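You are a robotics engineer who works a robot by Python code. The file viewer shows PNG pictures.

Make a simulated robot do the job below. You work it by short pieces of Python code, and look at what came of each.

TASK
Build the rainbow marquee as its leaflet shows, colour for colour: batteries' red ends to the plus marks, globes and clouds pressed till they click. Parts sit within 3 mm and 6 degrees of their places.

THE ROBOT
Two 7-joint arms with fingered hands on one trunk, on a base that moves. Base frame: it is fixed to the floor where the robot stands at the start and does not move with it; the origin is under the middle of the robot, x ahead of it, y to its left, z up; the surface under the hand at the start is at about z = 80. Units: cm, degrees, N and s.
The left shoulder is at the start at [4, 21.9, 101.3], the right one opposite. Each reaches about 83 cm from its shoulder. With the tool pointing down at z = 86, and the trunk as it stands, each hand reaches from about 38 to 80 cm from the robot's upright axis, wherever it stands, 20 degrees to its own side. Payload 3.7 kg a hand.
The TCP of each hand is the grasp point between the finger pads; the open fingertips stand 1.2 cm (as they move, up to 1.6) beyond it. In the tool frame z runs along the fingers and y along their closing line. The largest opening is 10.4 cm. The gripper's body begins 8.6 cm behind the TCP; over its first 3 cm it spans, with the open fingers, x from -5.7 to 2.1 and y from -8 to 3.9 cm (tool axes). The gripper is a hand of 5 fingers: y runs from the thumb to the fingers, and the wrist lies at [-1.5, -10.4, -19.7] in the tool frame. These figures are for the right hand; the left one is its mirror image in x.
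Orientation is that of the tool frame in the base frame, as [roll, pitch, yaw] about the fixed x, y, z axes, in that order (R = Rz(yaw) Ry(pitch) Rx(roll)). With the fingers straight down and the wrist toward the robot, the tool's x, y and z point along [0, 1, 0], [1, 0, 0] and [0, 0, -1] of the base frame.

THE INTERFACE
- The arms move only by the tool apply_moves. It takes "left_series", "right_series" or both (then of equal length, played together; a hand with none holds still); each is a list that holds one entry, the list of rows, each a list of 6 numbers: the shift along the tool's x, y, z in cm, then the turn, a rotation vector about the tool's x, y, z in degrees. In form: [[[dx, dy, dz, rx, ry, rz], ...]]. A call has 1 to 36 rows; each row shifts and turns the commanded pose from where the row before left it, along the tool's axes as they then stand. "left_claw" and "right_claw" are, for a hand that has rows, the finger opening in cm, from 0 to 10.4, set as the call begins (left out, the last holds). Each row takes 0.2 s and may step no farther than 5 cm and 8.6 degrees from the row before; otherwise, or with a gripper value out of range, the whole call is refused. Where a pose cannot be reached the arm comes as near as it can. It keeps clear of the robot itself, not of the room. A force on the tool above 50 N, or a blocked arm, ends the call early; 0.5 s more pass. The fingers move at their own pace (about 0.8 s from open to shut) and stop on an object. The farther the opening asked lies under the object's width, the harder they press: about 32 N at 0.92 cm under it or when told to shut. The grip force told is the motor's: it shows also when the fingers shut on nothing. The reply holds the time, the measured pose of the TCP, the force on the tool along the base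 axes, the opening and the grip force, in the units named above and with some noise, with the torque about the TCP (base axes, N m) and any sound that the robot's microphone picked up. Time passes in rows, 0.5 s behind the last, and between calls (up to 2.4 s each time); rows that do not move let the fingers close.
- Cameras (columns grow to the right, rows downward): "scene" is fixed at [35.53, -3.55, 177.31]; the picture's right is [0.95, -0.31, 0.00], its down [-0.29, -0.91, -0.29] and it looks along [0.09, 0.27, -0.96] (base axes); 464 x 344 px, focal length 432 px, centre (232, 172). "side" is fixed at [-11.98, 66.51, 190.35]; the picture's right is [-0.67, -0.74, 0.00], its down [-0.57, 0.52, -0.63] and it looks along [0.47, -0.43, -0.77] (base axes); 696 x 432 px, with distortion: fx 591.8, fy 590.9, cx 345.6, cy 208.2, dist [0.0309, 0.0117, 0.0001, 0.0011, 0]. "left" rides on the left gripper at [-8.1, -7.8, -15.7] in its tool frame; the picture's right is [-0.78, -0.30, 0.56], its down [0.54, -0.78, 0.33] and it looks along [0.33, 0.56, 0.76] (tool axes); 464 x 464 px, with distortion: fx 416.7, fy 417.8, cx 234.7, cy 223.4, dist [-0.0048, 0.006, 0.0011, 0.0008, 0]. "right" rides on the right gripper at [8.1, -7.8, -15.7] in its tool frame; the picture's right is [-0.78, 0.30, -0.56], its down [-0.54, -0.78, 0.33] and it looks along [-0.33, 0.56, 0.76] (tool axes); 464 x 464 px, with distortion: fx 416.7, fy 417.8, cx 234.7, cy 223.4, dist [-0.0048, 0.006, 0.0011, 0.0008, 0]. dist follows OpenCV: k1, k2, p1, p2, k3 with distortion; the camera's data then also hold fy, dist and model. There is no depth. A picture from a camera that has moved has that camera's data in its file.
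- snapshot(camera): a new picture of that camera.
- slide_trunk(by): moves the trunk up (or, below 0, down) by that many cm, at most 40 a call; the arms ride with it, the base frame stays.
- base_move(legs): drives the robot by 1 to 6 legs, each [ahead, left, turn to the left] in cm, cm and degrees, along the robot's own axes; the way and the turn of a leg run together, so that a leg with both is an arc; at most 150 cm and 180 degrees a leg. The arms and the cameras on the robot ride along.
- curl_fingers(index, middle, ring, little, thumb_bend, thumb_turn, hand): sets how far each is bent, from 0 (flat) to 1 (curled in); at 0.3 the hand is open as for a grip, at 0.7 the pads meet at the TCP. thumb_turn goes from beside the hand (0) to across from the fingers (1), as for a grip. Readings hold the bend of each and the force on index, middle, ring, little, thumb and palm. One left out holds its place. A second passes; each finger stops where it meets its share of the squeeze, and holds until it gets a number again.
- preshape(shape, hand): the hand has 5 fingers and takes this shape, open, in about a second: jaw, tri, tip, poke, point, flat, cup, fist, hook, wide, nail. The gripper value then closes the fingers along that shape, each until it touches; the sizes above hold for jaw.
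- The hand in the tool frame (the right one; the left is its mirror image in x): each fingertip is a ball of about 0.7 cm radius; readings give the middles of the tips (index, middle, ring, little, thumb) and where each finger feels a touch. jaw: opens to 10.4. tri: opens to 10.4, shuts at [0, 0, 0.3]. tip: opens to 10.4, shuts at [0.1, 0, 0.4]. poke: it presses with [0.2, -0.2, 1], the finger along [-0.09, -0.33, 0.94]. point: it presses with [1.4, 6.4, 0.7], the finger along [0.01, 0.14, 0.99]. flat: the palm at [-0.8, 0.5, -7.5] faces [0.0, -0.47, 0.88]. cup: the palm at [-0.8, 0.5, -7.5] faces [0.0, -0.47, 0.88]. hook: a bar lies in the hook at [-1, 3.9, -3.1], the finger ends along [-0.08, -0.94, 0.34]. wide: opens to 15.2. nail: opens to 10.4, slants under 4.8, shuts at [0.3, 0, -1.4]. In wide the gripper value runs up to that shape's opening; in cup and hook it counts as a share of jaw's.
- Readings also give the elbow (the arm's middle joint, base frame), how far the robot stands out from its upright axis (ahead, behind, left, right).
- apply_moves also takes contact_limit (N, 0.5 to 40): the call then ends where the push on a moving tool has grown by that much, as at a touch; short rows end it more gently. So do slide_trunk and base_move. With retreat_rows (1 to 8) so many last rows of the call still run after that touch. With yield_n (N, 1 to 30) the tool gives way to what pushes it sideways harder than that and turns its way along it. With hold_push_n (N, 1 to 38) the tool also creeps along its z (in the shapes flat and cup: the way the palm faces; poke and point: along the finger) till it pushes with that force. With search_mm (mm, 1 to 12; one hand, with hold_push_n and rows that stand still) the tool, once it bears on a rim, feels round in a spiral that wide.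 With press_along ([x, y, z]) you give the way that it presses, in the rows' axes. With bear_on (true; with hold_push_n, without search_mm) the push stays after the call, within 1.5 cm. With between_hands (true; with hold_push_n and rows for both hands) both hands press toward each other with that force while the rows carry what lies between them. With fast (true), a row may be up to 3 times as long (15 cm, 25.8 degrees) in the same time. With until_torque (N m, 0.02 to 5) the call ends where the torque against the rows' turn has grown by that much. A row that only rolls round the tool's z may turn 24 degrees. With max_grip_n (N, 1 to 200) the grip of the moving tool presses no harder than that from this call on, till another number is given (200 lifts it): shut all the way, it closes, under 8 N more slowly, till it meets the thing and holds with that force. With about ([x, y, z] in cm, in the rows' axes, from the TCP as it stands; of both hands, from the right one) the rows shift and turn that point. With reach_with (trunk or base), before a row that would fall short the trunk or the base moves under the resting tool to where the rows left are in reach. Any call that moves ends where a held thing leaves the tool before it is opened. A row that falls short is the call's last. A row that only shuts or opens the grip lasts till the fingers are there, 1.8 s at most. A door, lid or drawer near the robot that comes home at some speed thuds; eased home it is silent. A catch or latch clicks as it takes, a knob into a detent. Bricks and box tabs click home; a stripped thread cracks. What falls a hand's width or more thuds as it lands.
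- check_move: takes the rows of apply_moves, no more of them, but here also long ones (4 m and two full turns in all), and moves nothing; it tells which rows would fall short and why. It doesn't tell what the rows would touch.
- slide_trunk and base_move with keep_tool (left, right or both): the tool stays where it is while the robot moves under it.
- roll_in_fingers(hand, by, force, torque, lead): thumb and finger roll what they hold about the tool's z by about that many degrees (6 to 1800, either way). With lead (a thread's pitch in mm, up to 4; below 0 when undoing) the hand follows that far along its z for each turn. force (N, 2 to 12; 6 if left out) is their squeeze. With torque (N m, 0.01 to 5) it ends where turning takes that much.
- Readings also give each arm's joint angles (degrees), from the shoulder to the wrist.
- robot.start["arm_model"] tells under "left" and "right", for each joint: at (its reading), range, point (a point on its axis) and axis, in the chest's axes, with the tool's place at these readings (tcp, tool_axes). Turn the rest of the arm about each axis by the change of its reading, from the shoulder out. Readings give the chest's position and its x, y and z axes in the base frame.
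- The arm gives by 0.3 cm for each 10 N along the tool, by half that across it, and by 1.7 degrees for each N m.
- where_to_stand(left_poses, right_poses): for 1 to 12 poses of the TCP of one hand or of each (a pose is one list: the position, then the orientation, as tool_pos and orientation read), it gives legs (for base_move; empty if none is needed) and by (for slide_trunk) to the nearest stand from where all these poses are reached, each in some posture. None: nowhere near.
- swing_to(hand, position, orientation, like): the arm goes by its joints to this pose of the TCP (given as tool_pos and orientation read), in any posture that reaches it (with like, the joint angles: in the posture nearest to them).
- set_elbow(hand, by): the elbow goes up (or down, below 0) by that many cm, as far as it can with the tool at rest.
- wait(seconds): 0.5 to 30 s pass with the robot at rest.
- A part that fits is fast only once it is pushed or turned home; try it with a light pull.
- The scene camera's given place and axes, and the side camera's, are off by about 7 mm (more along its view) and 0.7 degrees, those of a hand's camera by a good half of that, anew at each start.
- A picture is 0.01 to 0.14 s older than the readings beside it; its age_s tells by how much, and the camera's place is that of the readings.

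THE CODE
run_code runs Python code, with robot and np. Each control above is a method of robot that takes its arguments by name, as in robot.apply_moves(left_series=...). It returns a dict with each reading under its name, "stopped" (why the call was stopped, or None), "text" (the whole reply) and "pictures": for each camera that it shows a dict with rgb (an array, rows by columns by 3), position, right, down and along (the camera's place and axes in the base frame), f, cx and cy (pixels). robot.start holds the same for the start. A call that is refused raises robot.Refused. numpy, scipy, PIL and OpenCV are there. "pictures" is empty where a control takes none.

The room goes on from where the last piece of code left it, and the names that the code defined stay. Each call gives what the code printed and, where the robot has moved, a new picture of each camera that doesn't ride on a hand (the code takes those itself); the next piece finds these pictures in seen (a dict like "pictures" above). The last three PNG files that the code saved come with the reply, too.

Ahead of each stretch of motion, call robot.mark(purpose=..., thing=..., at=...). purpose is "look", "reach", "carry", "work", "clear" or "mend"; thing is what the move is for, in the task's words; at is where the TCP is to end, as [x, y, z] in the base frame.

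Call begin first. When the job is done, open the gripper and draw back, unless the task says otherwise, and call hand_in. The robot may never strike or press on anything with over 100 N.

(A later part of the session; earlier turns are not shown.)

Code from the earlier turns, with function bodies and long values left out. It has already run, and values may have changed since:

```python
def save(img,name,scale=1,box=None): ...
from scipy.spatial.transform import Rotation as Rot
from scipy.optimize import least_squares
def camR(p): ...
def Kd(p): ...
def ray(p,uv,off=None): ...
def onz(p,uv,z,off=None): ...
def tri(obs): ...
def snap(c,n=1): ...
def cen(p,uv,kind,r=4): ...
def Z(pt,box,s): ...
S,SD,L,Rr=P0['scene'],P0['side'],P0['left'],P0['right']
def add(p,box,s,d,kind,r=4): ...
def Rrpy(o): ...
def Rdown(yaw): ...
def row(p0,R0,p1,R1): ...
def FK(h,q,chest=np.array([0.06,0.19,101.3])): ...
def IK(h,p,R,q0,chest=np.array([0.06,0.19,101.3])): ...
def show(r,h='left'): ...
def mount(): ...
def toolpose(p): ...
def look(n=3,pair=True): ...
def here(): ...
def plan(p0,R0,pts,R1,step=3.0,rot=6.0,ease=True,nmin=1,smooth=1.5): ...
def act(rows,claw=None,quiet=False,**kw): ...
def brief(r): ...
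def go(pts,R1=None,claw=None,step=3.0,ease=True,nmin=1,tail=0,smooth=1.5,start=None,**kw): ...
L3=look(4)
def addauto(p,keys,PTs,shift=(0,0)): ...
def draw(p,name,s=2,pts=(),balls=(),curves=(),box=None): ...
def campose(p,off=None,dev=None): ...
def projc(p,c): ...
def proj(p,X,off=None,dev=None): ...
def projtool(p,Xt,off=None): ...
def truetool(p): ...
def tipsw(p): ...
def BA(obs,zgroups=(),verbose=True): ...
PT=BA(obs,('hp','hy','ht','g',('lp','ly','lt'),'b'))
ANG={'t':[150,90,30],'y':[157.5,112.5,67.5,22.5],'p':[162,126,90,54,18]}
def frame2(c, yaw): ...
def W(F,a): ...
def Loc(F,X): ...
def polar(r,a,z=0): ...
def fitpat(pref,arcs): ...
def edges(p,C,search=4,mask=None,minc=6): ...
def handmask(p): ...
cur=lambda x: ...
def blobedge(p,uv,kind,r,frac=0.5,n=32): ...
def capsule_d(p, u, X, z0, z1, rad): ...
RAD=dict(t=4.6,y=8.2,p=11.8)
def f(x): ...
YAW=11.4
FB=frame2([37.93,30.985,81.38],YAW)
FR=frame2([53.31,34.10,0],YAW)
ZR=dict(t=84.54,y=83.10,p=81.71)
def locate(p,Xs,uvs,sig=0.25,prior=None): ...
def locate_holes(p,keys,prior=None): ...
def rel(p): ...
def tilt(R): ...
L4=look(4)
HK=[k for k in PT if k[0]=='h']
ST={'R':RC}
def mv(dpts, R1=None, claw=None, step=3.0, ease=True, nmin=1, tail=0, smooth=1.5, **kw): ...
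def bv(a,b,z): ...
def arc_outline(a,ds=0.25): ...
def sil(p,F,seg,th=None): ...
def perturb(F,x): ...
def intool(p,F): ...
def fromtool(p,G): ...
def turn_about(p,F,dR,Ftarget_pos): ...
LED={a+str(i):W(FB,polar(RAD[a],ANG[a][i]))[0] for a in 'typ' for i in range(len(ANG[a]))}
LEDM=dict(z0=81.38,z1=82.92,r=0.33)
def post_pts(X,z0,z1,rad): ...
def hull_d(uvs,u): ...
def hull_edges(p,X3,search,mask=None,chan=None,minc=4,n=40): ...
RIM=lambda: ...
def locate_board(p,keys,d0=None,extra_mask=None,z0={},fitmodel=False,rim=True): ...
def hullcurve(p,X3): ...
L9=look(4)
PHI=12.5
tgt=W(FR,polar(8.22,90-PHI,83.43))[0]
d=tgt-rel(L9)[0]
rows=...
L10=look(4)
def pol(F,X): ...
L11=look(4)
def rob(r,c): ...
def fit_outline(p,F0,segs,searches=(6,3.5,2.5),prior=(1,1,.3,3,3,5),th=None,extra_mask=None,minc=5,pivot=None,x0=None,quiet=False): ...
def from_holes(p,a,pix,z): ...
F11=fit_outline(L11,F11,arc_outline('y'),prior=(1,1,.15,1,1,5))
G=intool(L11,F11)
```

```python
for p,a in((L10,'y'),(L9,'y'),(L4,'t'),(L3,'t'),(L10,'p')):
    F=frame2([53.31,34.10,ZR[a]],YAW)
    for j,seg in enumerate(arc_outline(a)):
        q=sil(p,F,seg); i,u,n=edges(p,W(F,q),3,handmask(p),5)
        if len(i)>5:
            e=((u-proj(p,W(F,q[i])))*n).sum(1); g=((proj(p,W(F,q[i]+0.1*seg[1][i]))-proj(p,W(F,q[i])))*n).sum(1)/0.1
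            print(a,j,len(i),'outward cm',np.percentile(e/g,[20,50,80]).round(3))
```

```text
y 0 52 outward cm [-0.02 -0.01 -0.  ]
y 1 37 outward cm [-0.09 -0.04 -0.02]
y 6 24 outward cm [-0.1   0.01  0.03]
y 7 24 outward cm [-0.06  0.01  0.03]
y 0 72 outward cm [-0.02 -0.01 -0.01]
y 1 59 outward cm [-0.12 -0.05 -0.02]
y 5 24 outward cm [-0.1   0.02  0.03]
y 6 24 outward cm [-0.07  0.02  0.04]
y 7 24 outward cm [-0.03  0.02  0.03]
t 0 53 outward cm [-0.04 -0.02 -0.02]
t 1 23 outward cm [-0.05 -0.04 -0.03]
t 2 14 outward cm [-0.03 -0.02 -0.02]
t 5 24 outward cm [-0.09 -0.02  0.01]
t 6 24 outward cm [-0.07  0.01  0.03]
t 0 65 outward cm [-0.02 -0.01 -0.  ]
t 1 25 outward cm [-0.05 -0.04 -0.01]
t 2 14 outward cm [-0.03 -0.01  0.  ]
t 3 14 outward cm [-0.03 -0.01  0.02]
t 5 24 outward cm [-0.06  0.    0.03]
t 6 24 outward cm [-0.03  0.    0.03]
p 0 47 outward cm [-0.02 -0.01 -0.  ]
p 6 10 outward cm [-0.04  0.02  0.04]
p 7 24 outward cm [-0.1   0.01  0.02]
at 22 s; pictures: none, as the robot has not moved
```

```python
def arc_outline(a,ds=0.25):
    r=RAD[a]; ri,ro=r-1.71,r+1.735; segs=[]
    for rr,sg in((ro,1),(ri,-1)):
        an=np.linspace(3,177,int(np.pi*rr/ds)); segs.append((polar(rr,an),sg*polar(1,an)))
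    for sg in(1,-1):
        xs=np.linspace(ri+.3,ro-.3,14)*sg; segs.append((np.c_[xs,0*xs+0.02,0*xs],np.tile([0,-1.,0],(14,1))))
    for h in ANG[a]:
        an=np.linspace(0,345,24); segs.append((polar(r,h)+polar(0.44,an),-polar(1,an)))
    return segs
F11=from_holes(L11,'y',{2:Z((500,596),(100,100),3),3:Z((919,621),(100,100),3)},83.1)
F11=fit_outline(L11,F11,arc_outline('y'),prior=(1,1,.08,1,1,5)); G=intool(L11,F11); print(G[1])
yawerr=np.degrees(Rot.from_matrix(FB[0]@F11[0].T).as_rotvec()); print(yawerr)
dR=Rot.from_euler('z',yawerr[2],degrees=True).as_matrix()
d=turn_about(L11,F11,dR,np.r_[FB[1][:2],84.0]); print(d)
robot.mark(purpose='carry',thing='yellow arc',at=list(rel(L11)[0]+d+[0,0,-1.5]))
r=mv([bv(0.1,0.05,3.6),d+[0,0,3.0],d],dR@ST['R'],step=2.4,smooth=1.3)
L12=look(4)
locate_board(L12,['p3','p4','p2','t2','t1'],z0={'t':81.58})
F12=fit_outline(L12,fromtool(L12,G),arc_outline('y'),prior=(.3,.3,.06,3,3,3))
print(Loc(FB,W(F12,polar(8.2,ANG['y'])))-polar(8.2,ANG['y']),intool(L12,F12)[1])
ledc=lambda p:[hullcurve(p,post_pts(X,LEDM['z0'],LEDM['z1'],LEDM['r'])) for X in LED.values()]
draw(L12,'a.png',3,curves=[W(F12,sil(L12,F12,s)) for s in arc_outline('y')]+[RIM()]+ledc(L12))
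```

```text
[53.32 34.41  9.48] 0.011986686267377422
outline fit: n 116 med 0.21 change [ 0.05  0.03 -0.08  0.16  0.48 -0.12]
[ 0.33 -8.31  0.37]
[-0.15 -0.48  2.03]
[-15.43  -3.18   0.91]
t 25.0 stop None pos [45.95, 30.77, 84.45] [-179.7, 0.1, 90.7] F [1.1, 0.5, -0.4] T [-0.02, -0.01, -0.01] w 2.71 g 10.1 [5.4, 4.2, 0.0, 0.0, 9.6, 0.0] {'left_touch': [[-0.92, 1.35, 0.47], [0.95, 1.29, 0.34], None, None, [-0.01, -2.03, 0.29]], "left joints allow a turn about the tool's z of": [200.0, -130.0]}
board fit ['p3', 't2', 't1'] 44 med 0.2 [-0.04  0.05  0.03 -0.09  0.45 -0.1 ]
outline fit: n 111 med 0.26 change [-0.04  0.04 -0.04  0.36  0.78 -0.08]
[[-0.16 -0.16  2.99]
 [-0.13 -0.2   2.79]
 [-0.13 -0.26  2.68]
 [-0.17 -0.3   2.72]] [ 0.38 -8.36  0.29]
at 25 s; pictures: scene, side, a.png
```

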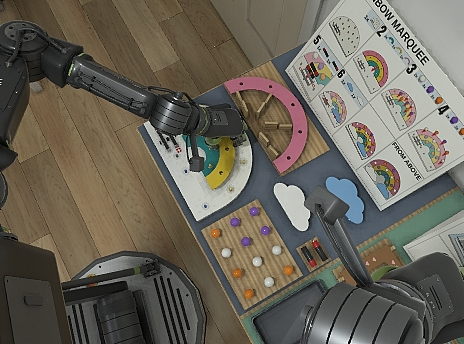

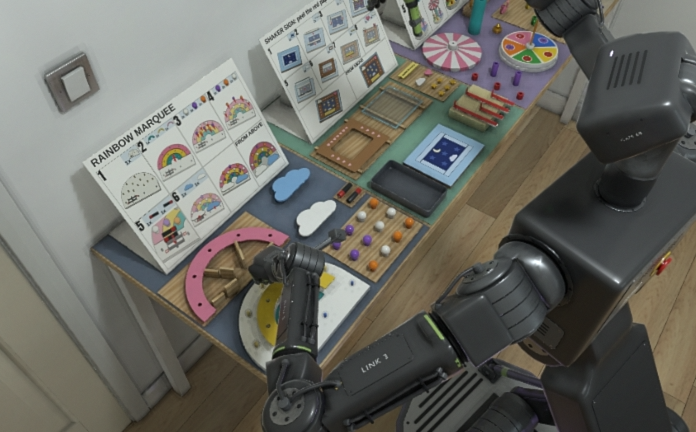

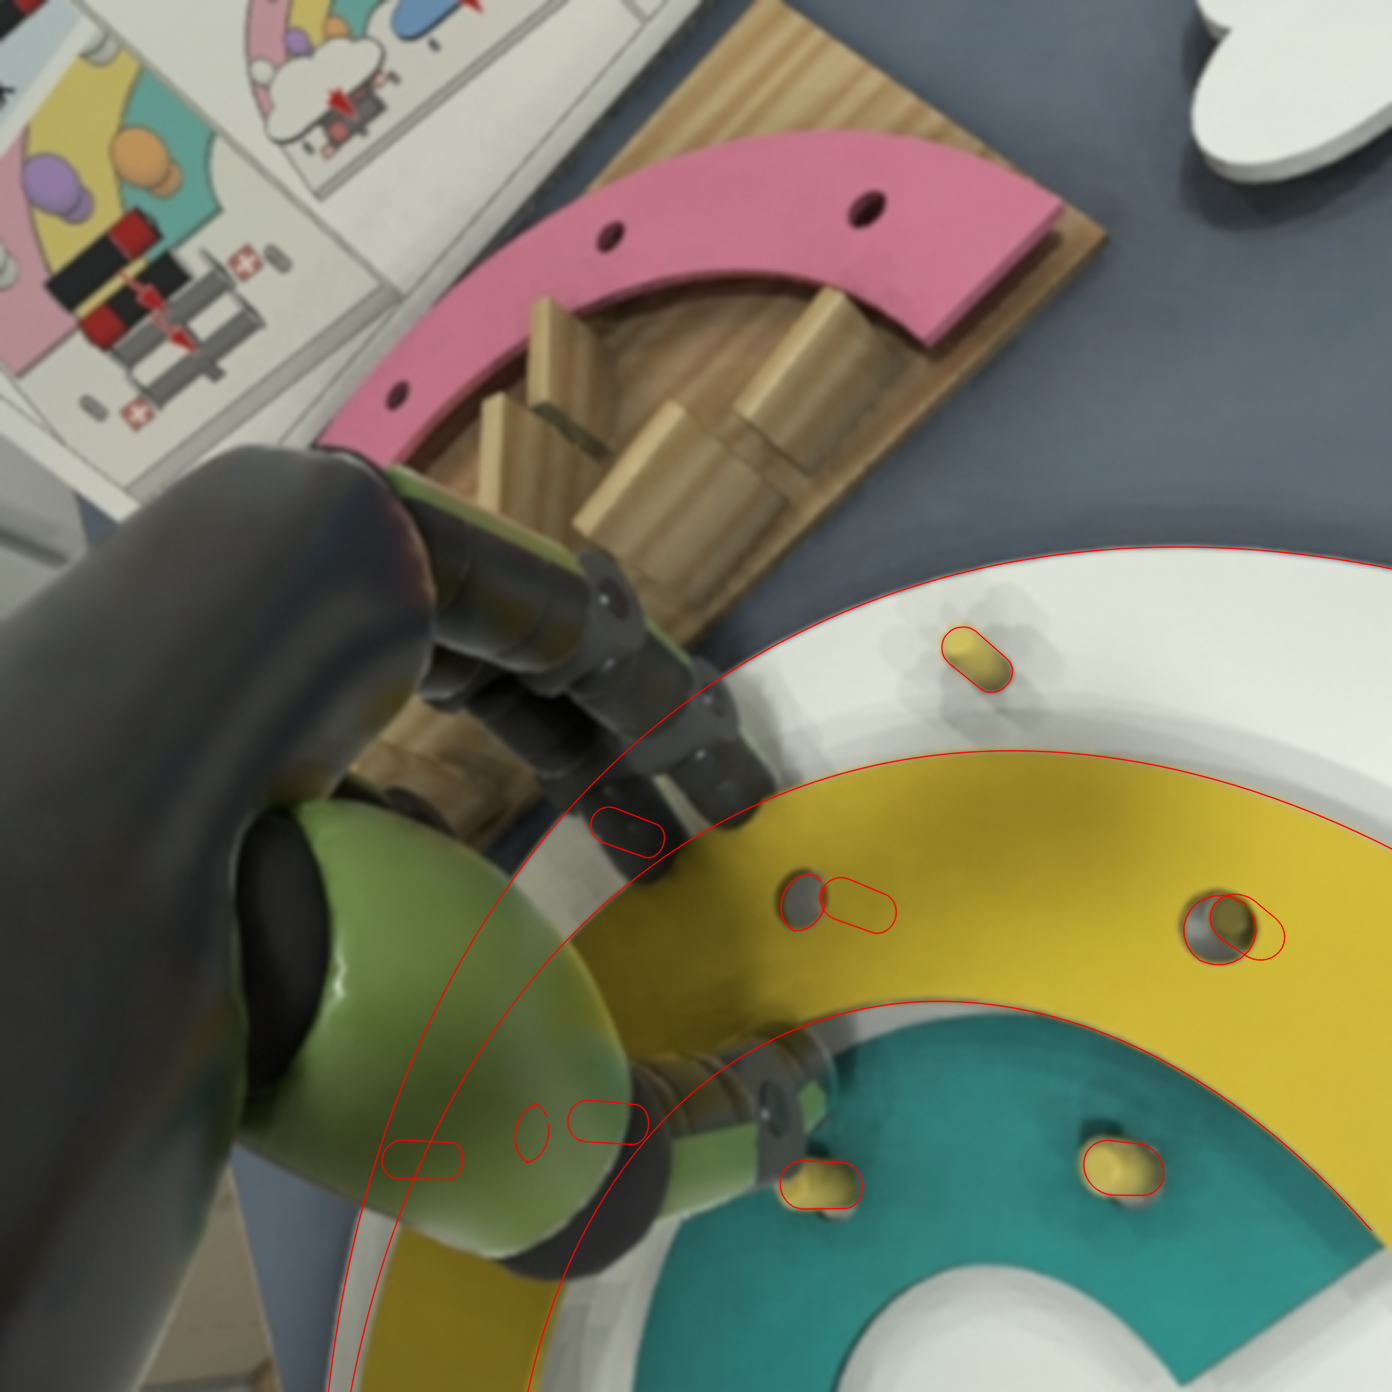

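```python
CH={'board':(-.3,-.3,1),'t':(-1,0,0.3),'p':(0,-1,1),'y':None}
BG={'t':'t','y':'board','p':'board'}
def locate_board(p,keys,d0=None,extra_mask=None,rim=True,points=None,curves=(),quiet=False,searches=(6,3,2),w=1.0):
    p['dev']=np.zeros(6) if d0 is None else d0.copy(); m=handmask(p); d0=p['dev'].copy()
    if extra_mask is not None: m=m|extra_mask
    M={k:post_pts(LED[k],LEDM['z0']+(0 if BG[k[0]]=='board' else 0.2),LEDM['z1'],LEDM['r']) for k in keys}
    for sr in searches:
        E=[(k,hull_edges(p,M[k],sr,m,CH[BG[k[0]]])) for k in keys]; E=[e for e in E if len(e[1])>8]
        CS=[]
        for C in ([RIM()] if rim else [])+list(curves):
            i,u,n=edges(p,C,sr,m,12)
            if len(i): CS.append((C[i],u,n))
        c=0.5 if sr<5 else 2
        def f(x):
            r=[hull_d(proj(p,M[k],dev=x),e) for k,e in E]+[((proj(p,C,dev=x)-u)*n).sum(1) for C,u,n in CS]
            if points is not None: r.append(3*(proj(p,points[0],dev=x)-points[1]).ravel())
            return np.r_[rob(np.concatenate(r),c),w*(x-d0)/np.array([.12]*3+[.25]*3)]
        s=least_squares(f,p['dev']); p['dev']=s.x
    if not quiet: print('board fit',[k for k,e in E],[len(c[0]) for c in CS],'med',np.median(np.abs(s.fun[:-6])).round(2),'dev',s.x)
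Xs=np.array([W(FR,polar(11.8,ANG['p'][i],ZR['p']))[0] for i in(2,3,4)]); us=np.array([cen(L12,u,'dark',9) for u in proj(L12,Xs)])
for kw in(dict(points=(Xs,us)),{}):
    locate_board(L12,['p3','t2','t1'],**kw); print((proj(L12,Xs)-us).round(1).tolist())
    F12=fit_outline(L12,fromtool(L12,G),arc_outline('y'),prior=(.3,.3,.04,3,3,3))
    print(Loc(FB,W(F12,polar(8.2,ANG['y'])))-polar(8.2,ANG['y']),intool(L12,F12)[1])
draw(L12,'a.png',6,curves=[W(F12,sil(L12,F12,s)) for s in arc_outline('y')]+[RIM()]+ledc(L12),box=(230,170,464,440))
```

```text
board fit ['p3', 't2', 't1'] [44] med 0.13 dev [-0.05  0.05 -0.05 -0.08 -0.03  0.02]
[[0.0, -0.0], [0.1, -0.0], [0.0, -0.0]]
outline fit: n 112 med 0.27 change [-0.05  0.04 -0.02  0.46  0.86 -0.04]
[[-0.15 -0.19  2.9 ]
 [-0.13 -0.22  2.72]
 [-0.13 -0.26  2.61]
 [-0.15 -0.29  2.62]] [ 0.37 -8.36  0.26]
board fit ['p3', 't2', 't1'] [44] med 0.14 dev [-0.05  0.05 -0.05 -0.06 -0.04  0.06]
[[0.2, -0.1], [0.3, -0.1], [0.2, -0.1]]
outline fit: n 112 med 0.27 change [-0.05  0.04 -0.02  0.46  0.86 -0.04]
[[-0.15 -0.2   2.9 ]
 [-0.13 -0.23  2.73]
 [-0.13 -0.27  2.61]
 [-0.15 -0.29  2.62]] [ 0.37 -8.36  0.26]
at 25 s; pictures: a.png
```

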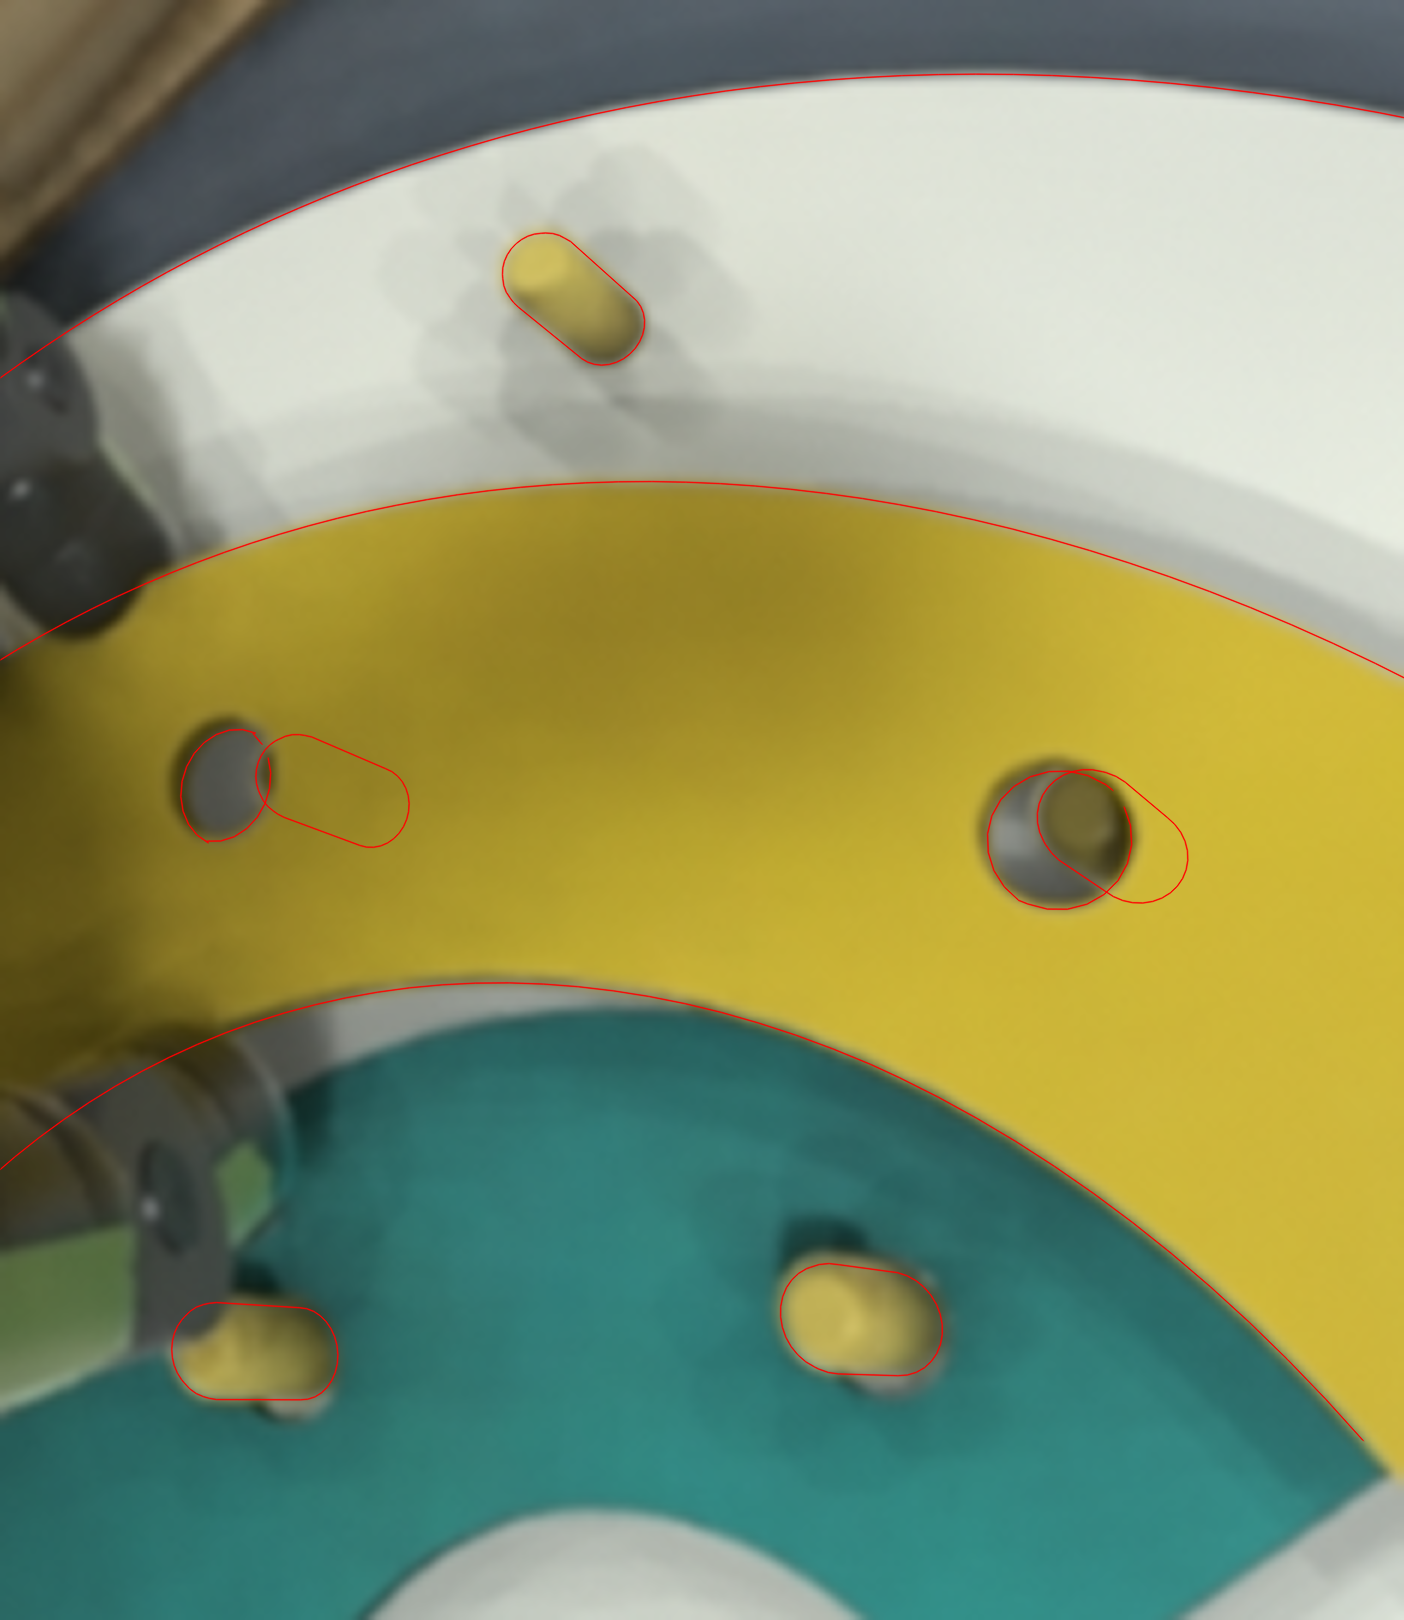

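```python
def align_rows(p,F,target,a,dz1,dz,step=0.45):
    # planar best fit of the holes onto their pegs, done during the first dz1 of the way down
    A=W(F,polar(RAD[a],ANG[a])); B=W(target,polar(RAD[a],ANG[a])); t=rel(p)[0]
    s=least_squares(lambda x:((A-t)@Rot.from_euler('z',x[2],degrees=True).as_matrix().T+t+[x[0],x[1],0]-B)[:,:2].ravel(),[0,0,0]); x=s.x; print('shift',x)
    R1=Rot.from_euler('z',x[2],degrees=True).as_matrix()@ST['R']; q=np.array([x[0],x[1],-dz1])
    rows=plan(np.zeros(3),ST['R'],[q],R1,step,ease=False,nmin=2)+plan(q,R1,[[x[0],x[1],-dz]],R1,step,ease=False); ST['R']=R1; return rows
r=act(align_rows(L12,F12,FB,'y',0.5,1.72),contact_limit=3)
L13=look(3); locate_board(L13,['p3','t2','t1'],L12['dev'])
F13=fit_outline(L13,fromtool(L13,intool(L12,F12)),arc_outline('y')[:4],prior=(.3,.3,.04,3,3,1))
print(Loc(FB,W(F13,polar(8.2,ANG['y'])))-polar(8.2,ANG['y']),Loc(FB,tipsw(L13))[[0,1,4]])
draw(L13,'a.png',3,box=(100,100,464,464))
```

```text
shift [ 0.28 -0.07  0.35]
t 26.8 stop stopped in row 5 (left hand): the force on the tool changed by as much as was asked; the commanded pose now lies on the row's line, as far along as the tool got pos [46.28, 30.56, 83.08] [-179.6, 0.1, 91.3] F [1.2, -0.4, 0.9] T [-0.03, 0.02, -0.01] w 2.71 g 10.3 [5.4, 4.4, 0.0, 0.0, 10.8, 0.0] {'left_touch': [[-0.93, 1.44, 0.36], [0.96, 1.32, 0.41], None, None, [-0.03, -2.06, 0.42]], "left joints allow a turn about the tool's z of": [200.0, -130.0], 'stopped in row 5 (left hand)': "the force on the tool changed by as much as was asked; the commanded pose now lies on the row's line, as far along as the tool got"}
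board fit ['p3', 't2', 't1'] [39] med 0.12 dev [ 0.04  0.03  0.02 -0.15 -0.08  0.15]
outline fit: n 65 med 0.13 change [ 0.    0.09 -0.   -0.93  0.37 -0.13]
[[-0.05  0.03  1.3 ]
 [-0.06  0.04  1.15]
 [-0.06  0.05  1.13]
 [-0.05  0.05  1.24]] [[ 3.14  9.87  1.16]
 [ 1.28 10.18  1.2 ]
 [ 1.35  5.79  1.32]]
at 27 s; pictures: scene, side, a.png
```

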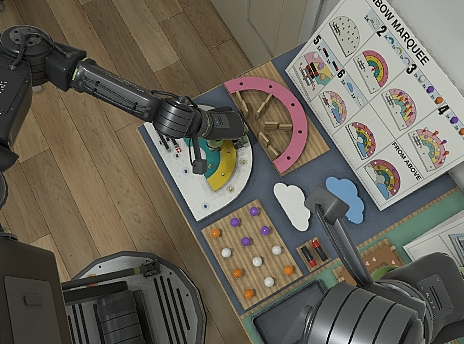

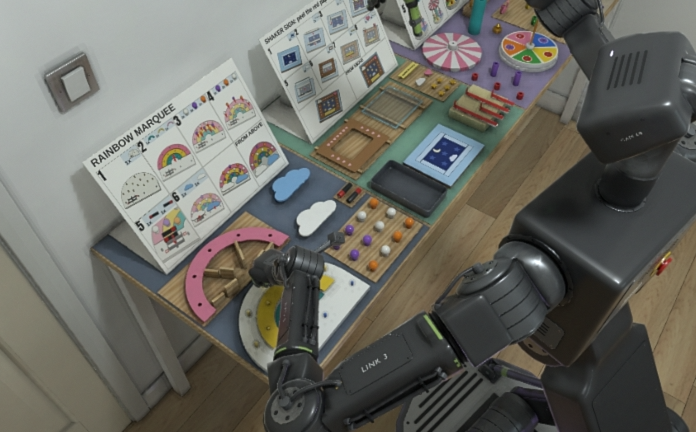

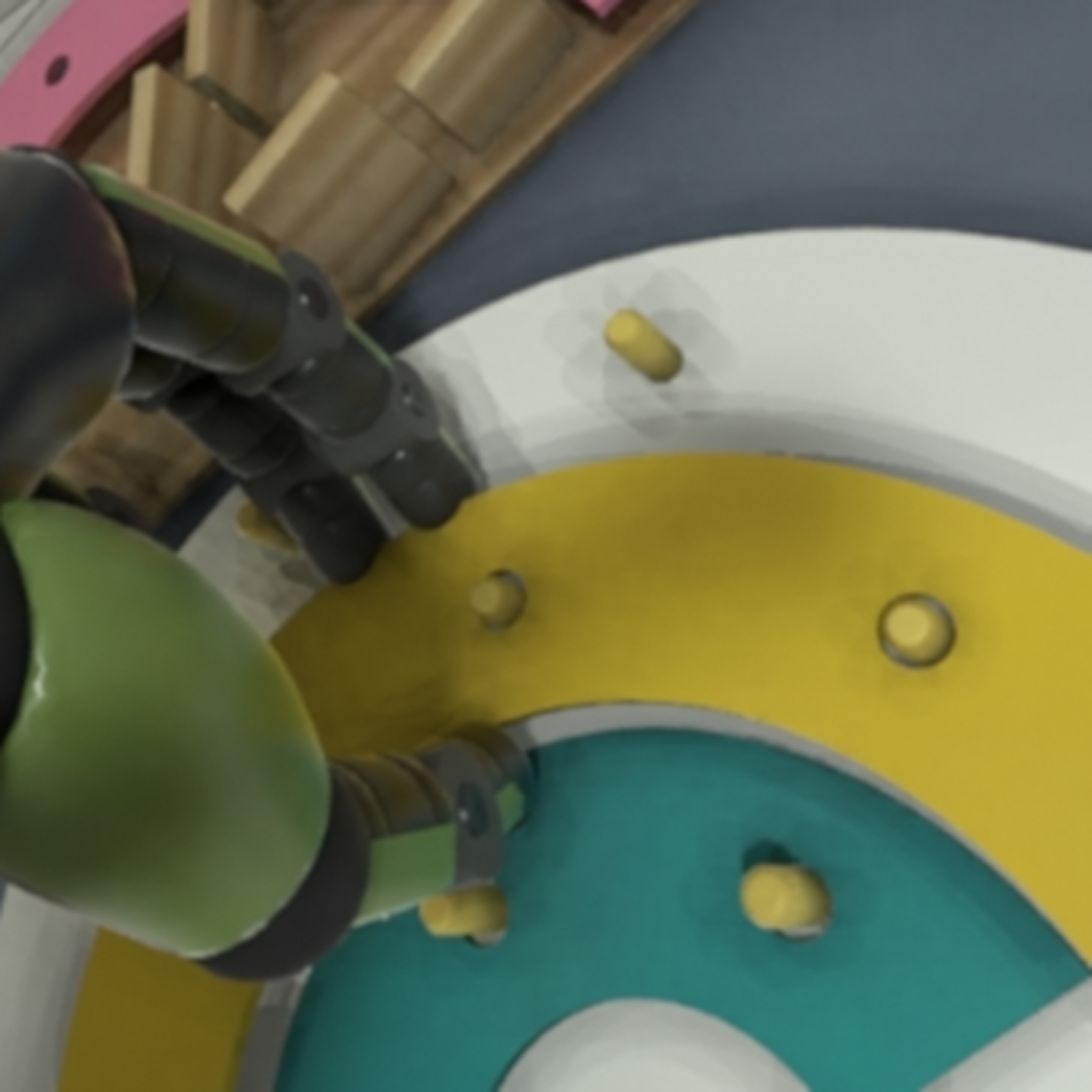

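```python
robot.mark(purpose='clear',thing='yellow arc',at=list(rel(L13)[0]+[0,0,4]))
r=act([[0.]*6]*3,claw=4.2)
L14=look(3); locate_board(L14,['p3','t2'],L13['dev'])
F14=fit_outline(L14,(FB[0],FB[1]+[0,0,0.2]),arc_outline('y')[:4],prior=(.2,.2,.2,2,2,1))
print(Loc(FB,W(F14,polar(8.2,ANG['y'])))-polar(8.2,ANG['y']))
draw(L14,'a.png',3,box=(100,100,464,464))
```

```text
t 28.5 stop None pos [46.25, 30.56, 83.1] [-179.6, 0.1, 91.3] F [-0.6, -0.1, 2.2] T [-0.03, 0.07, -0.03] w 4.49 g 0.2 [0.0, 0.0, 0.0, 0.0, 1.6, 0.0] {'left_mean force': [0.19, -0.17, 1.11], 'left_touch': [None, None, None, None, [-0.35, -3.73, 1.25]], "left joints allow a turn about the tool's z of": [200.0, -130.0]}
board fit ['p3', 't2'] [38] med 0.1 dev [ 0.02  0.02  0.03 -0.21 -0.14  0.17]
outline fit: n 92 med 0.12 change [ 0.17 -0.04 -0.14  0.4   0.69  0.12]
[[0.07 0.13 0.2 ]
 [0.06 0.13 0.11]
 [0.06 0.15 0.06]
 [0.06 0.16 0.06]]
at 29 s; pictures: scene, side, a.png
```

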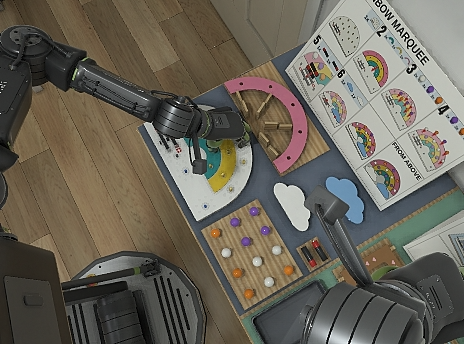

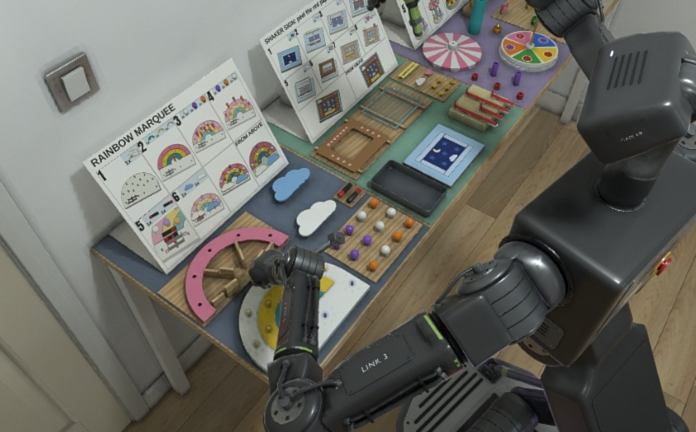

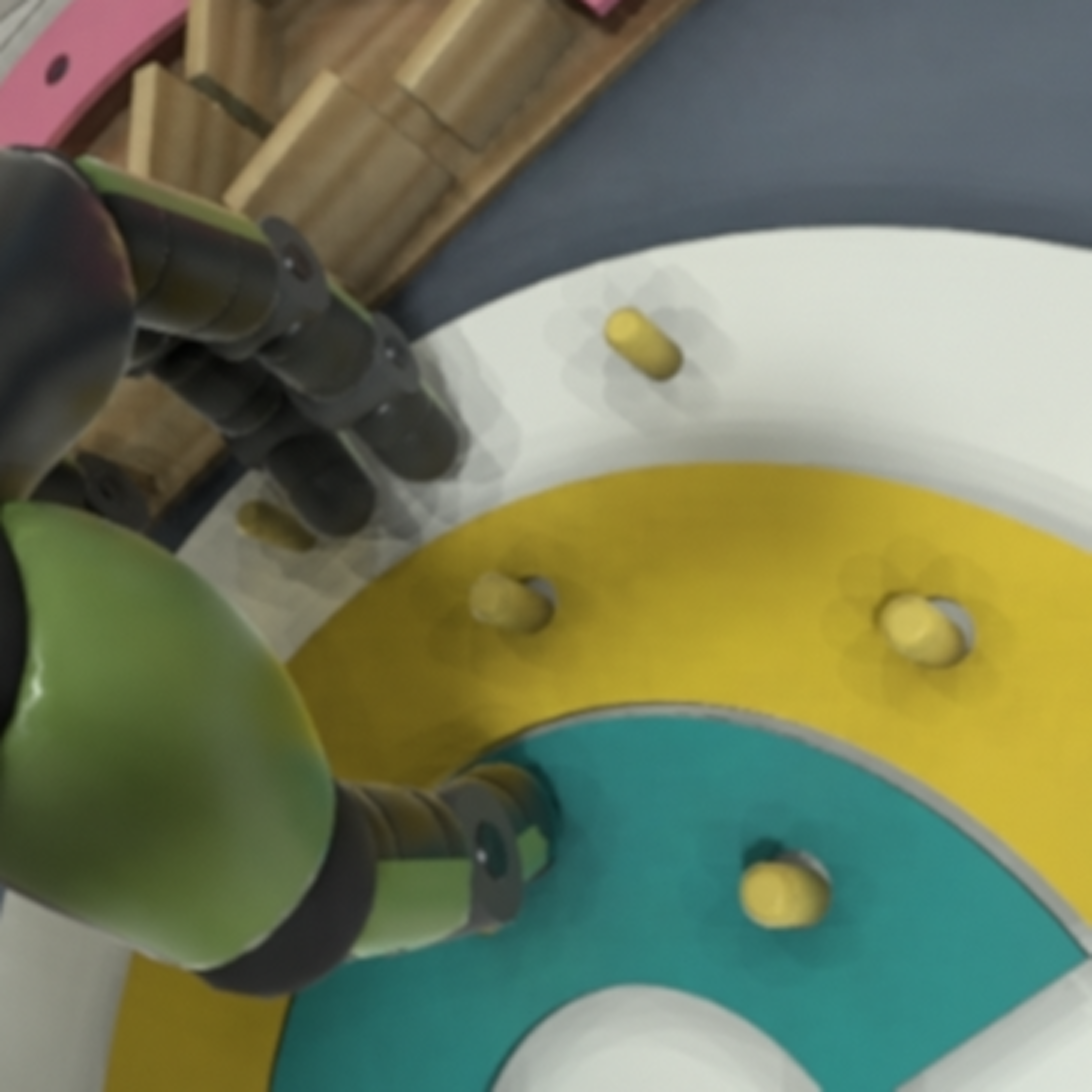

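```python
BLc,BRc=Loc(FR,PT['leafBL'])[0],Loc(FR,PT['leafBR'])[0]; print(BLc,BRc)
ul,ur=Z((16,675),(80,50),6),Z((907,45),(80,50),6)
def f(x):
    u=np.array([0,np.cos(x[0]),np.sin(x[0])])*x[1]; return np.r_[proj(SD,W(FR,BLc+u))[0]-ul,proj(SD,W(FR,BRc+u))[0]-ur]
s=least_squares(f,[0.9,28]); print(np.degrees(s.x[0]),s.x[1],s.fun); LEAF=s.x
tgt=W(FR,[0,11.8,82.1])[0]
robot.mark(purpose='reach',thing='pink arc',at=list(tgt))
d=tgt+[0,0,2.6]-rel(L14)[0]
r=mv([[0,0,4.6],d+bv(0,-2,3.0),d],Rdown(YAW),claw=4.6,smooth=2.0)
L15=look(4); locate_holes(L15,[k for k in HK if k[1]=='p'])
print(Loc(FR,tipsw(L15))[[0,1,4]],Loc(FR,rel(L15)[0]),tilt(rel(L15)[1]))
draw(L15,'a.png',2,balls=[(X,0.7) for X in tipsw(L15)[[0,1,4]]])
```

```text
[-9.66 15.7  80.33] [32.41 15.86 80.21]
60.60336335117786 30.114425426042924 [-0.12  0.26  0.05 -0.21]
t 31.7 stop None pos [64.91, 36.35, 84.73] [-179.6, 0.0, 101.3] F [-0.4, 1.0, -0.5] T [0.03, 0.01, -0.01] w 4.52 g 0.0 [0.0, 0.0, 0.0, 0.0, 0.1, 0.1] {"left joints allow a turn about the tool's z of": [50.0, -70.0]}
located ['hp2', 'hp3'] [[0.1, 0.0], [-0.1, -0.0]] dev [ 0.06  0.06 -0.12 -0.04 -0.01  0.09]
[[ 1.05 14.81 84.28]
 [-0.69 14.87 84.24]
 [ 0.17  8.72 84.4 ]] [[ 0.18 11.87 84.7 ]] [-0.2   0.36 -0.03]
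at 32 s; pictures: scene, side, a.png
```

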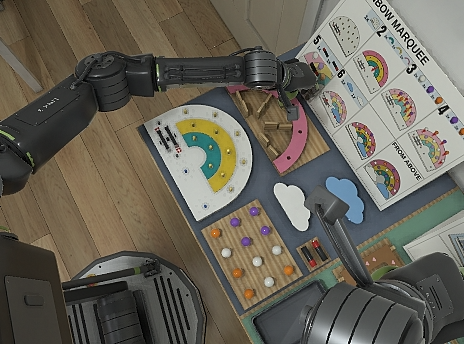

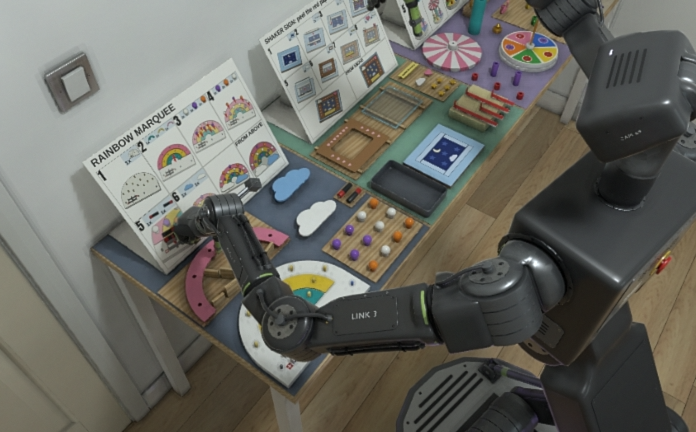

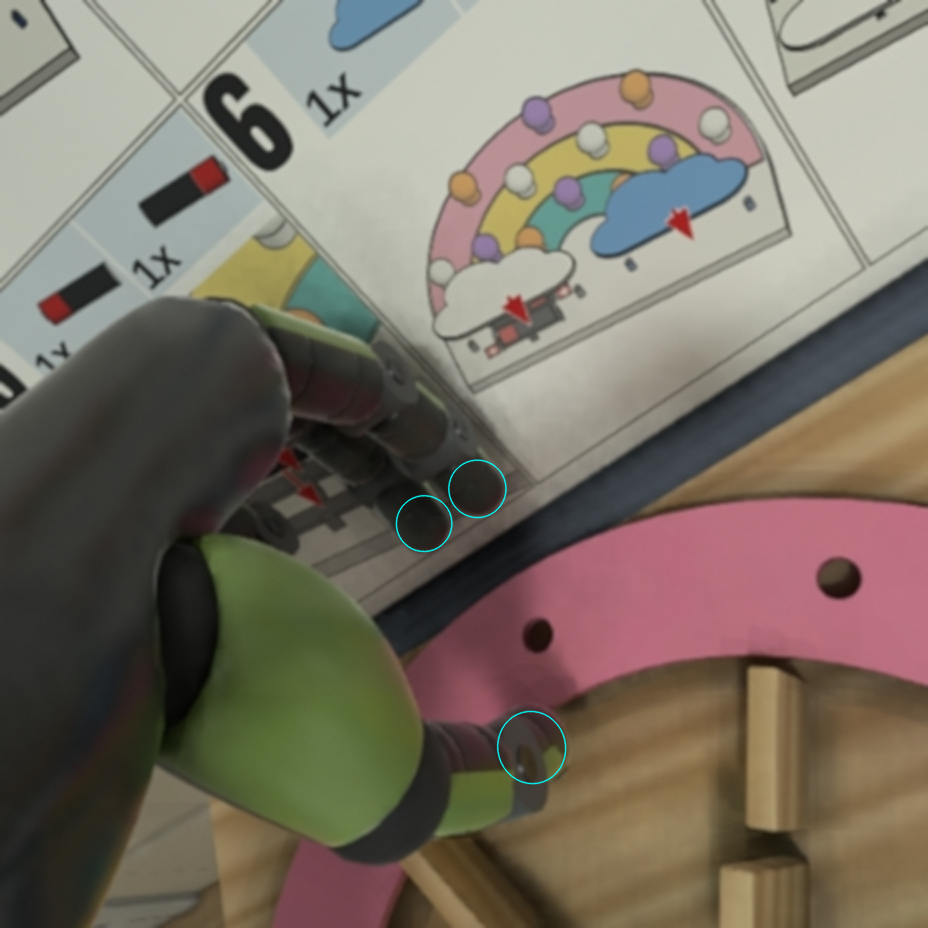

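```python
r=mv(bv(-0.17,-0.05,-2.55),Rdown(YAW+1.6),step=0.6,ease=False,contact_limit=4)
L16=look(3); locate_holes(L16,['hp2','hp3'],L15['dev'])
print(Loc(FR,tipsw(L16))[[0,1,4]],Loc(FR,rel(L16)[0]),tilt(rel(L16)[1]))
draw(L16,'a.png',2,balls=[(X,0.7) for X in tipsw(L16)[[0,1,4]]])
```

```text
t 33.2 stop None pos [64.75, 36.32, 82.27] [-179.8, -0.1, 102.7] F [-0.8, 0.6, 0.3] T [0.03, -0.04, -0.05] w 4.54 g 0.0 [0.0, 0.8, 0.1, 0.0, 0.0, 0.0] {'left_touch': [None, [0.91, 5.01, -0.3], None, None, None], "left joints allow a turn about the tool's z of": [50.0, -70.0]}
located ['hp2', 'hp3'] [[-0.0, 0.1], [0.0, -0.1]] dev [-0.04  0.03 -0.01 -0.06 -0.    0.4 ]
[[ 0.79 14.76 81.8 ]
 [-0.97 14.67 81.81]
 [ 0.11  8.64 81.91]] [[ 0.02 11.78 82.22]] [0.22 0.23 1.84]
at 33 s; pictures: scene, side, a.png
```

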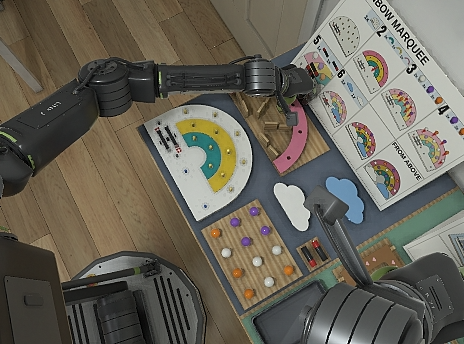

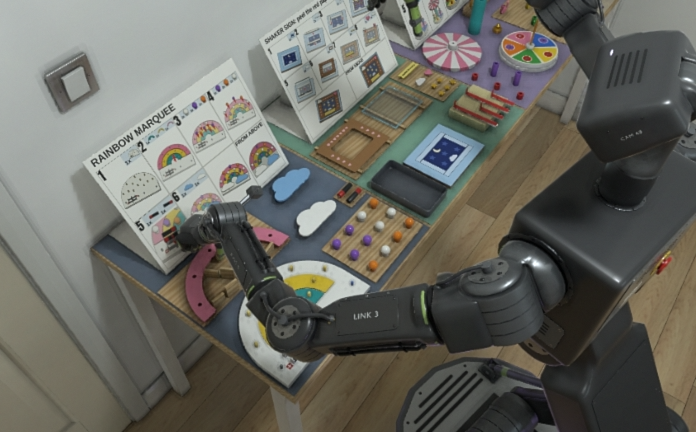

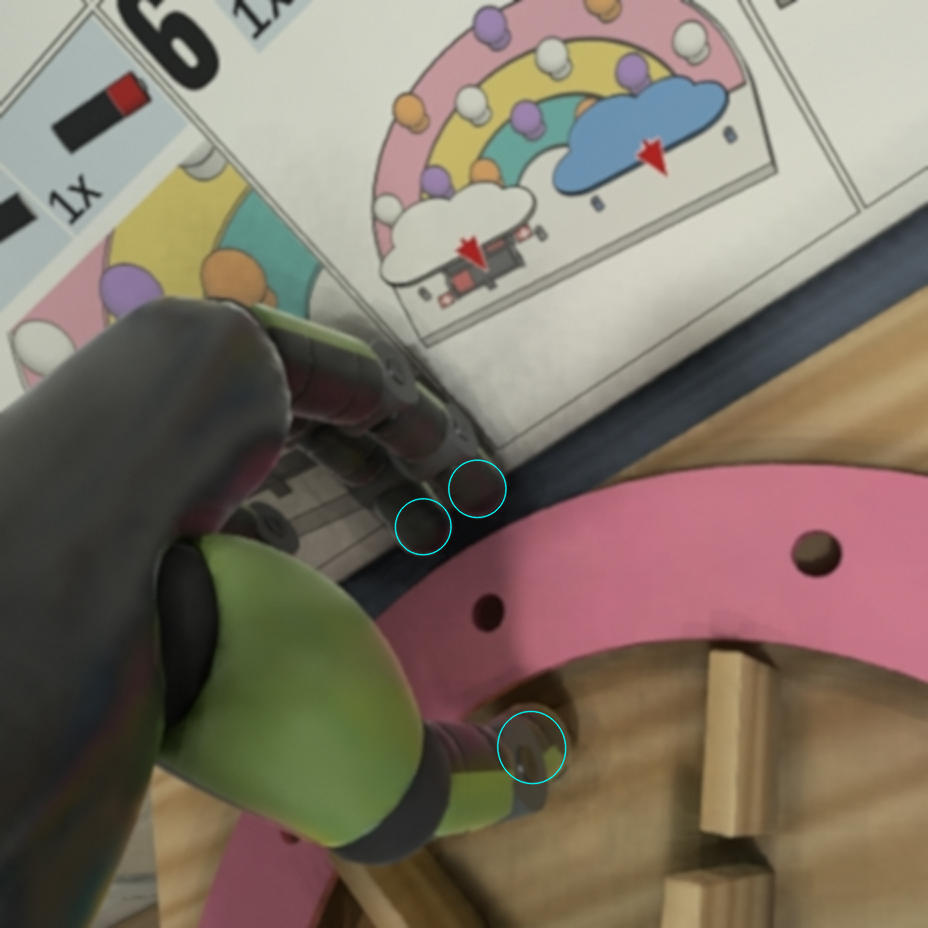

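```python
r=mv(bv(0,-0.03,-0.14),claw=0,tail=4,max_grip_n=12)
L17=look(4); L17['dev']=L16['dev'].copy()
u=proj(L17,W(FR,polar(11.8,[90,54],81.71)))
F17=from_holes(L17,'p',{2:cen(L17,u[0],'dark',14),3:cen(L17,u[1],'dark',17)},81.71)
F17=fit_outline(L17,F17,arc_outline('p'),prior=(1,1,.08,1,1,5)); G=intool(L17,F17); print(G[1],Loc(F17,tipsw(L17))[[0,1,4]],Loc(FR,W(F17,polar(10.05,[0,60,120,180]))))
draw(L17,'a.png',2,curves=[W(F17,sil(L17,F17,s)) for s in arc_outline('p')])
```

```text
t 34.7 stop None pos [64.81, 36.43, 82.08] [-179.8, -0.1, 102.8] F [0.3, 1.1, -0.2] T [-0.02, -0.01, 0.0] w 2.64 g 12.5 [6.9, 5.7, 0.0, 0.0, 12.6, 0.1] {'left_mean force': [0.42, -0.17, 0.05], 'left_touch': [[-0.78, 1.58, 0.4], [0.87, 1.42, 0.34], None, None, [-0.03, -1.82, 0.24]], "left joints allow a turn about the tool's z of": [50.0, -70.0]}
[53.15 34.19 11.24] 0.01877132817145366
outline fit: n 116 med 0.19 change [0.01 0.02 0.02 0.19 0.21 0.29]
[  0.37 -11.79   0.37] [[ 0.87 13.77 -0.05]
 [-0.89 13.72 -0.11]
 [ 0.1   9.45  0.03]] [[  9.97  -0.11  81.73]
 [  4.93   8.58  81.72]
 [ -5.12   8.56  81.76]
 [-10.13  -0.16  81.8 ]]
at 35 s; pictures: scene, side, a.png
```

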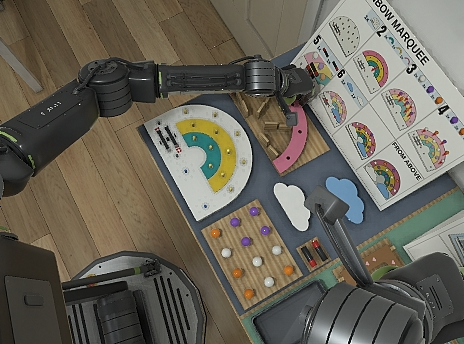

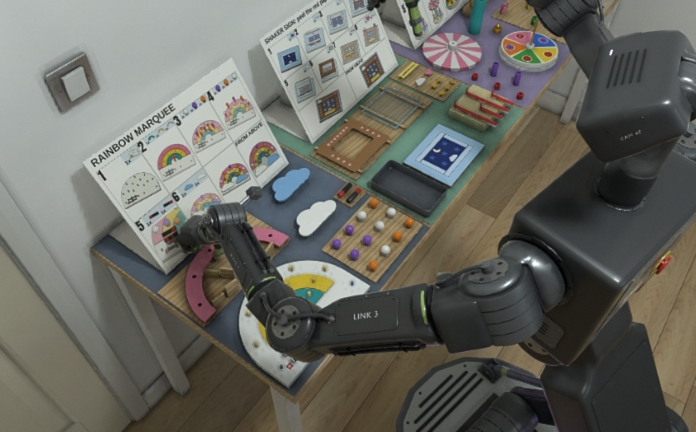

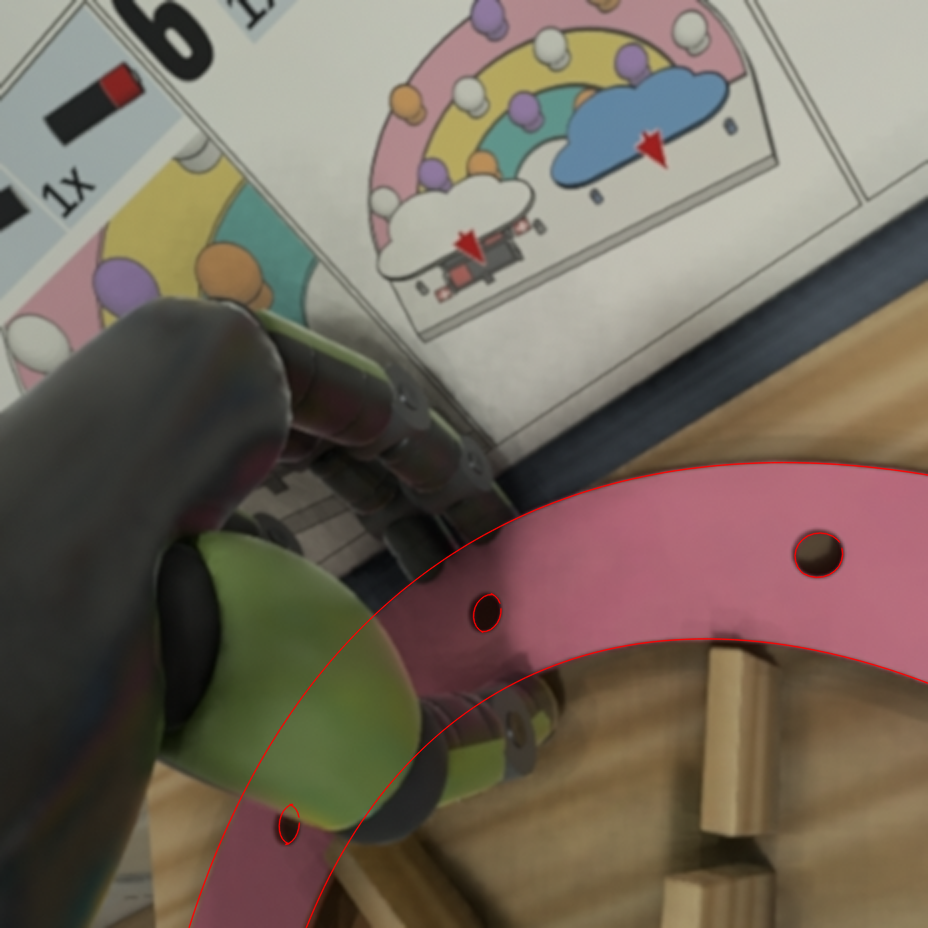

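```python
yawerr=np.degrees(Rot.from_matrix(FB[0]@F17[0].T).as_rotvec()); print(yawerr)
dR=Rot.from_euler('z',yawerr[2],degrees=True).as_matrix()
d=turn_about(L17,F17,dR,np.r_[FB[1][:2],84.1]); print(d)
robot.mark(purpose='carry',thing='pink arc',at=list(rel(L17)[0]+d+[0,0,-1.5]))
r=mv([bv(0.03,0.08,5.0),d+[0,0,2.6],d],dR@ST['R'],step=2.2,smooth=1.5)
L18=look(4); BG['y']='y'
CH['y']=(-.2,-.2,-1)
YEL=[W((FB[0],FB[1]+[0,0,0.2]),polar(6.335,np.linspace(5,175,60)))]
locate_board(L18,['t1','t2'])
F18=fit_outline(L18,fromtool(L18,G),arc_outline('p'),prior=(.3,.3,.05,3,3,3))
print(Loc(FB,W(F18,polar(11.8,ANG['p'])))-polar(11.8,ANG['p']),intool(L18,F18)[1])
draw(L18,'a.png',3,curves=[W(F18,sil(L18,F18,s)) for s in arc_outline('p')]+[RIM()]+ledc(L18))
```

```text
[-0.18 -0.21 -0.13]
[-15.23  -3.19   2.34]
t 36.9 stop stopped in row 9 (left hand): the held thing left the tool; the commanded pose is now the measured one pos [58.97, 35.11, 88.19] [178.9, 0.0, 103.2] F [0.7, 0.2, 0.3] T [-0.01, 0.02, 0.03] w 0.63 g 11.6 [0.1, 0.0, 0.1, 0.0, 0.1, 0.0] {"left joints allow a turn about the tool's z of": [90.0, -110.0], 'stopped in row 9 (left hand)': 'the held thing left the tool; the commanded pose is now the measured one'}
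Traceback (most recent call last):
  File "code35", line 10, in <module>
    locate_board(L18,['t1','t2'])
    ~~~~~~~~~~~~^^^^^^^^^^^^^^^^^
  File "code29", line 19, in locate_board
    s=least_squares(f,p['dev']); p['dev']=s.x
  File "code29", line 18, in f
    return np.r_[rob(np.concatenate(r),c),w*(x-d0)/np.array([.12]*3+[.25]*3)]
                     ~~~~~~~~~~~~~~^^^
ValueError: need at least one array to concatenate
at 37 s; pictures: scene, side
```

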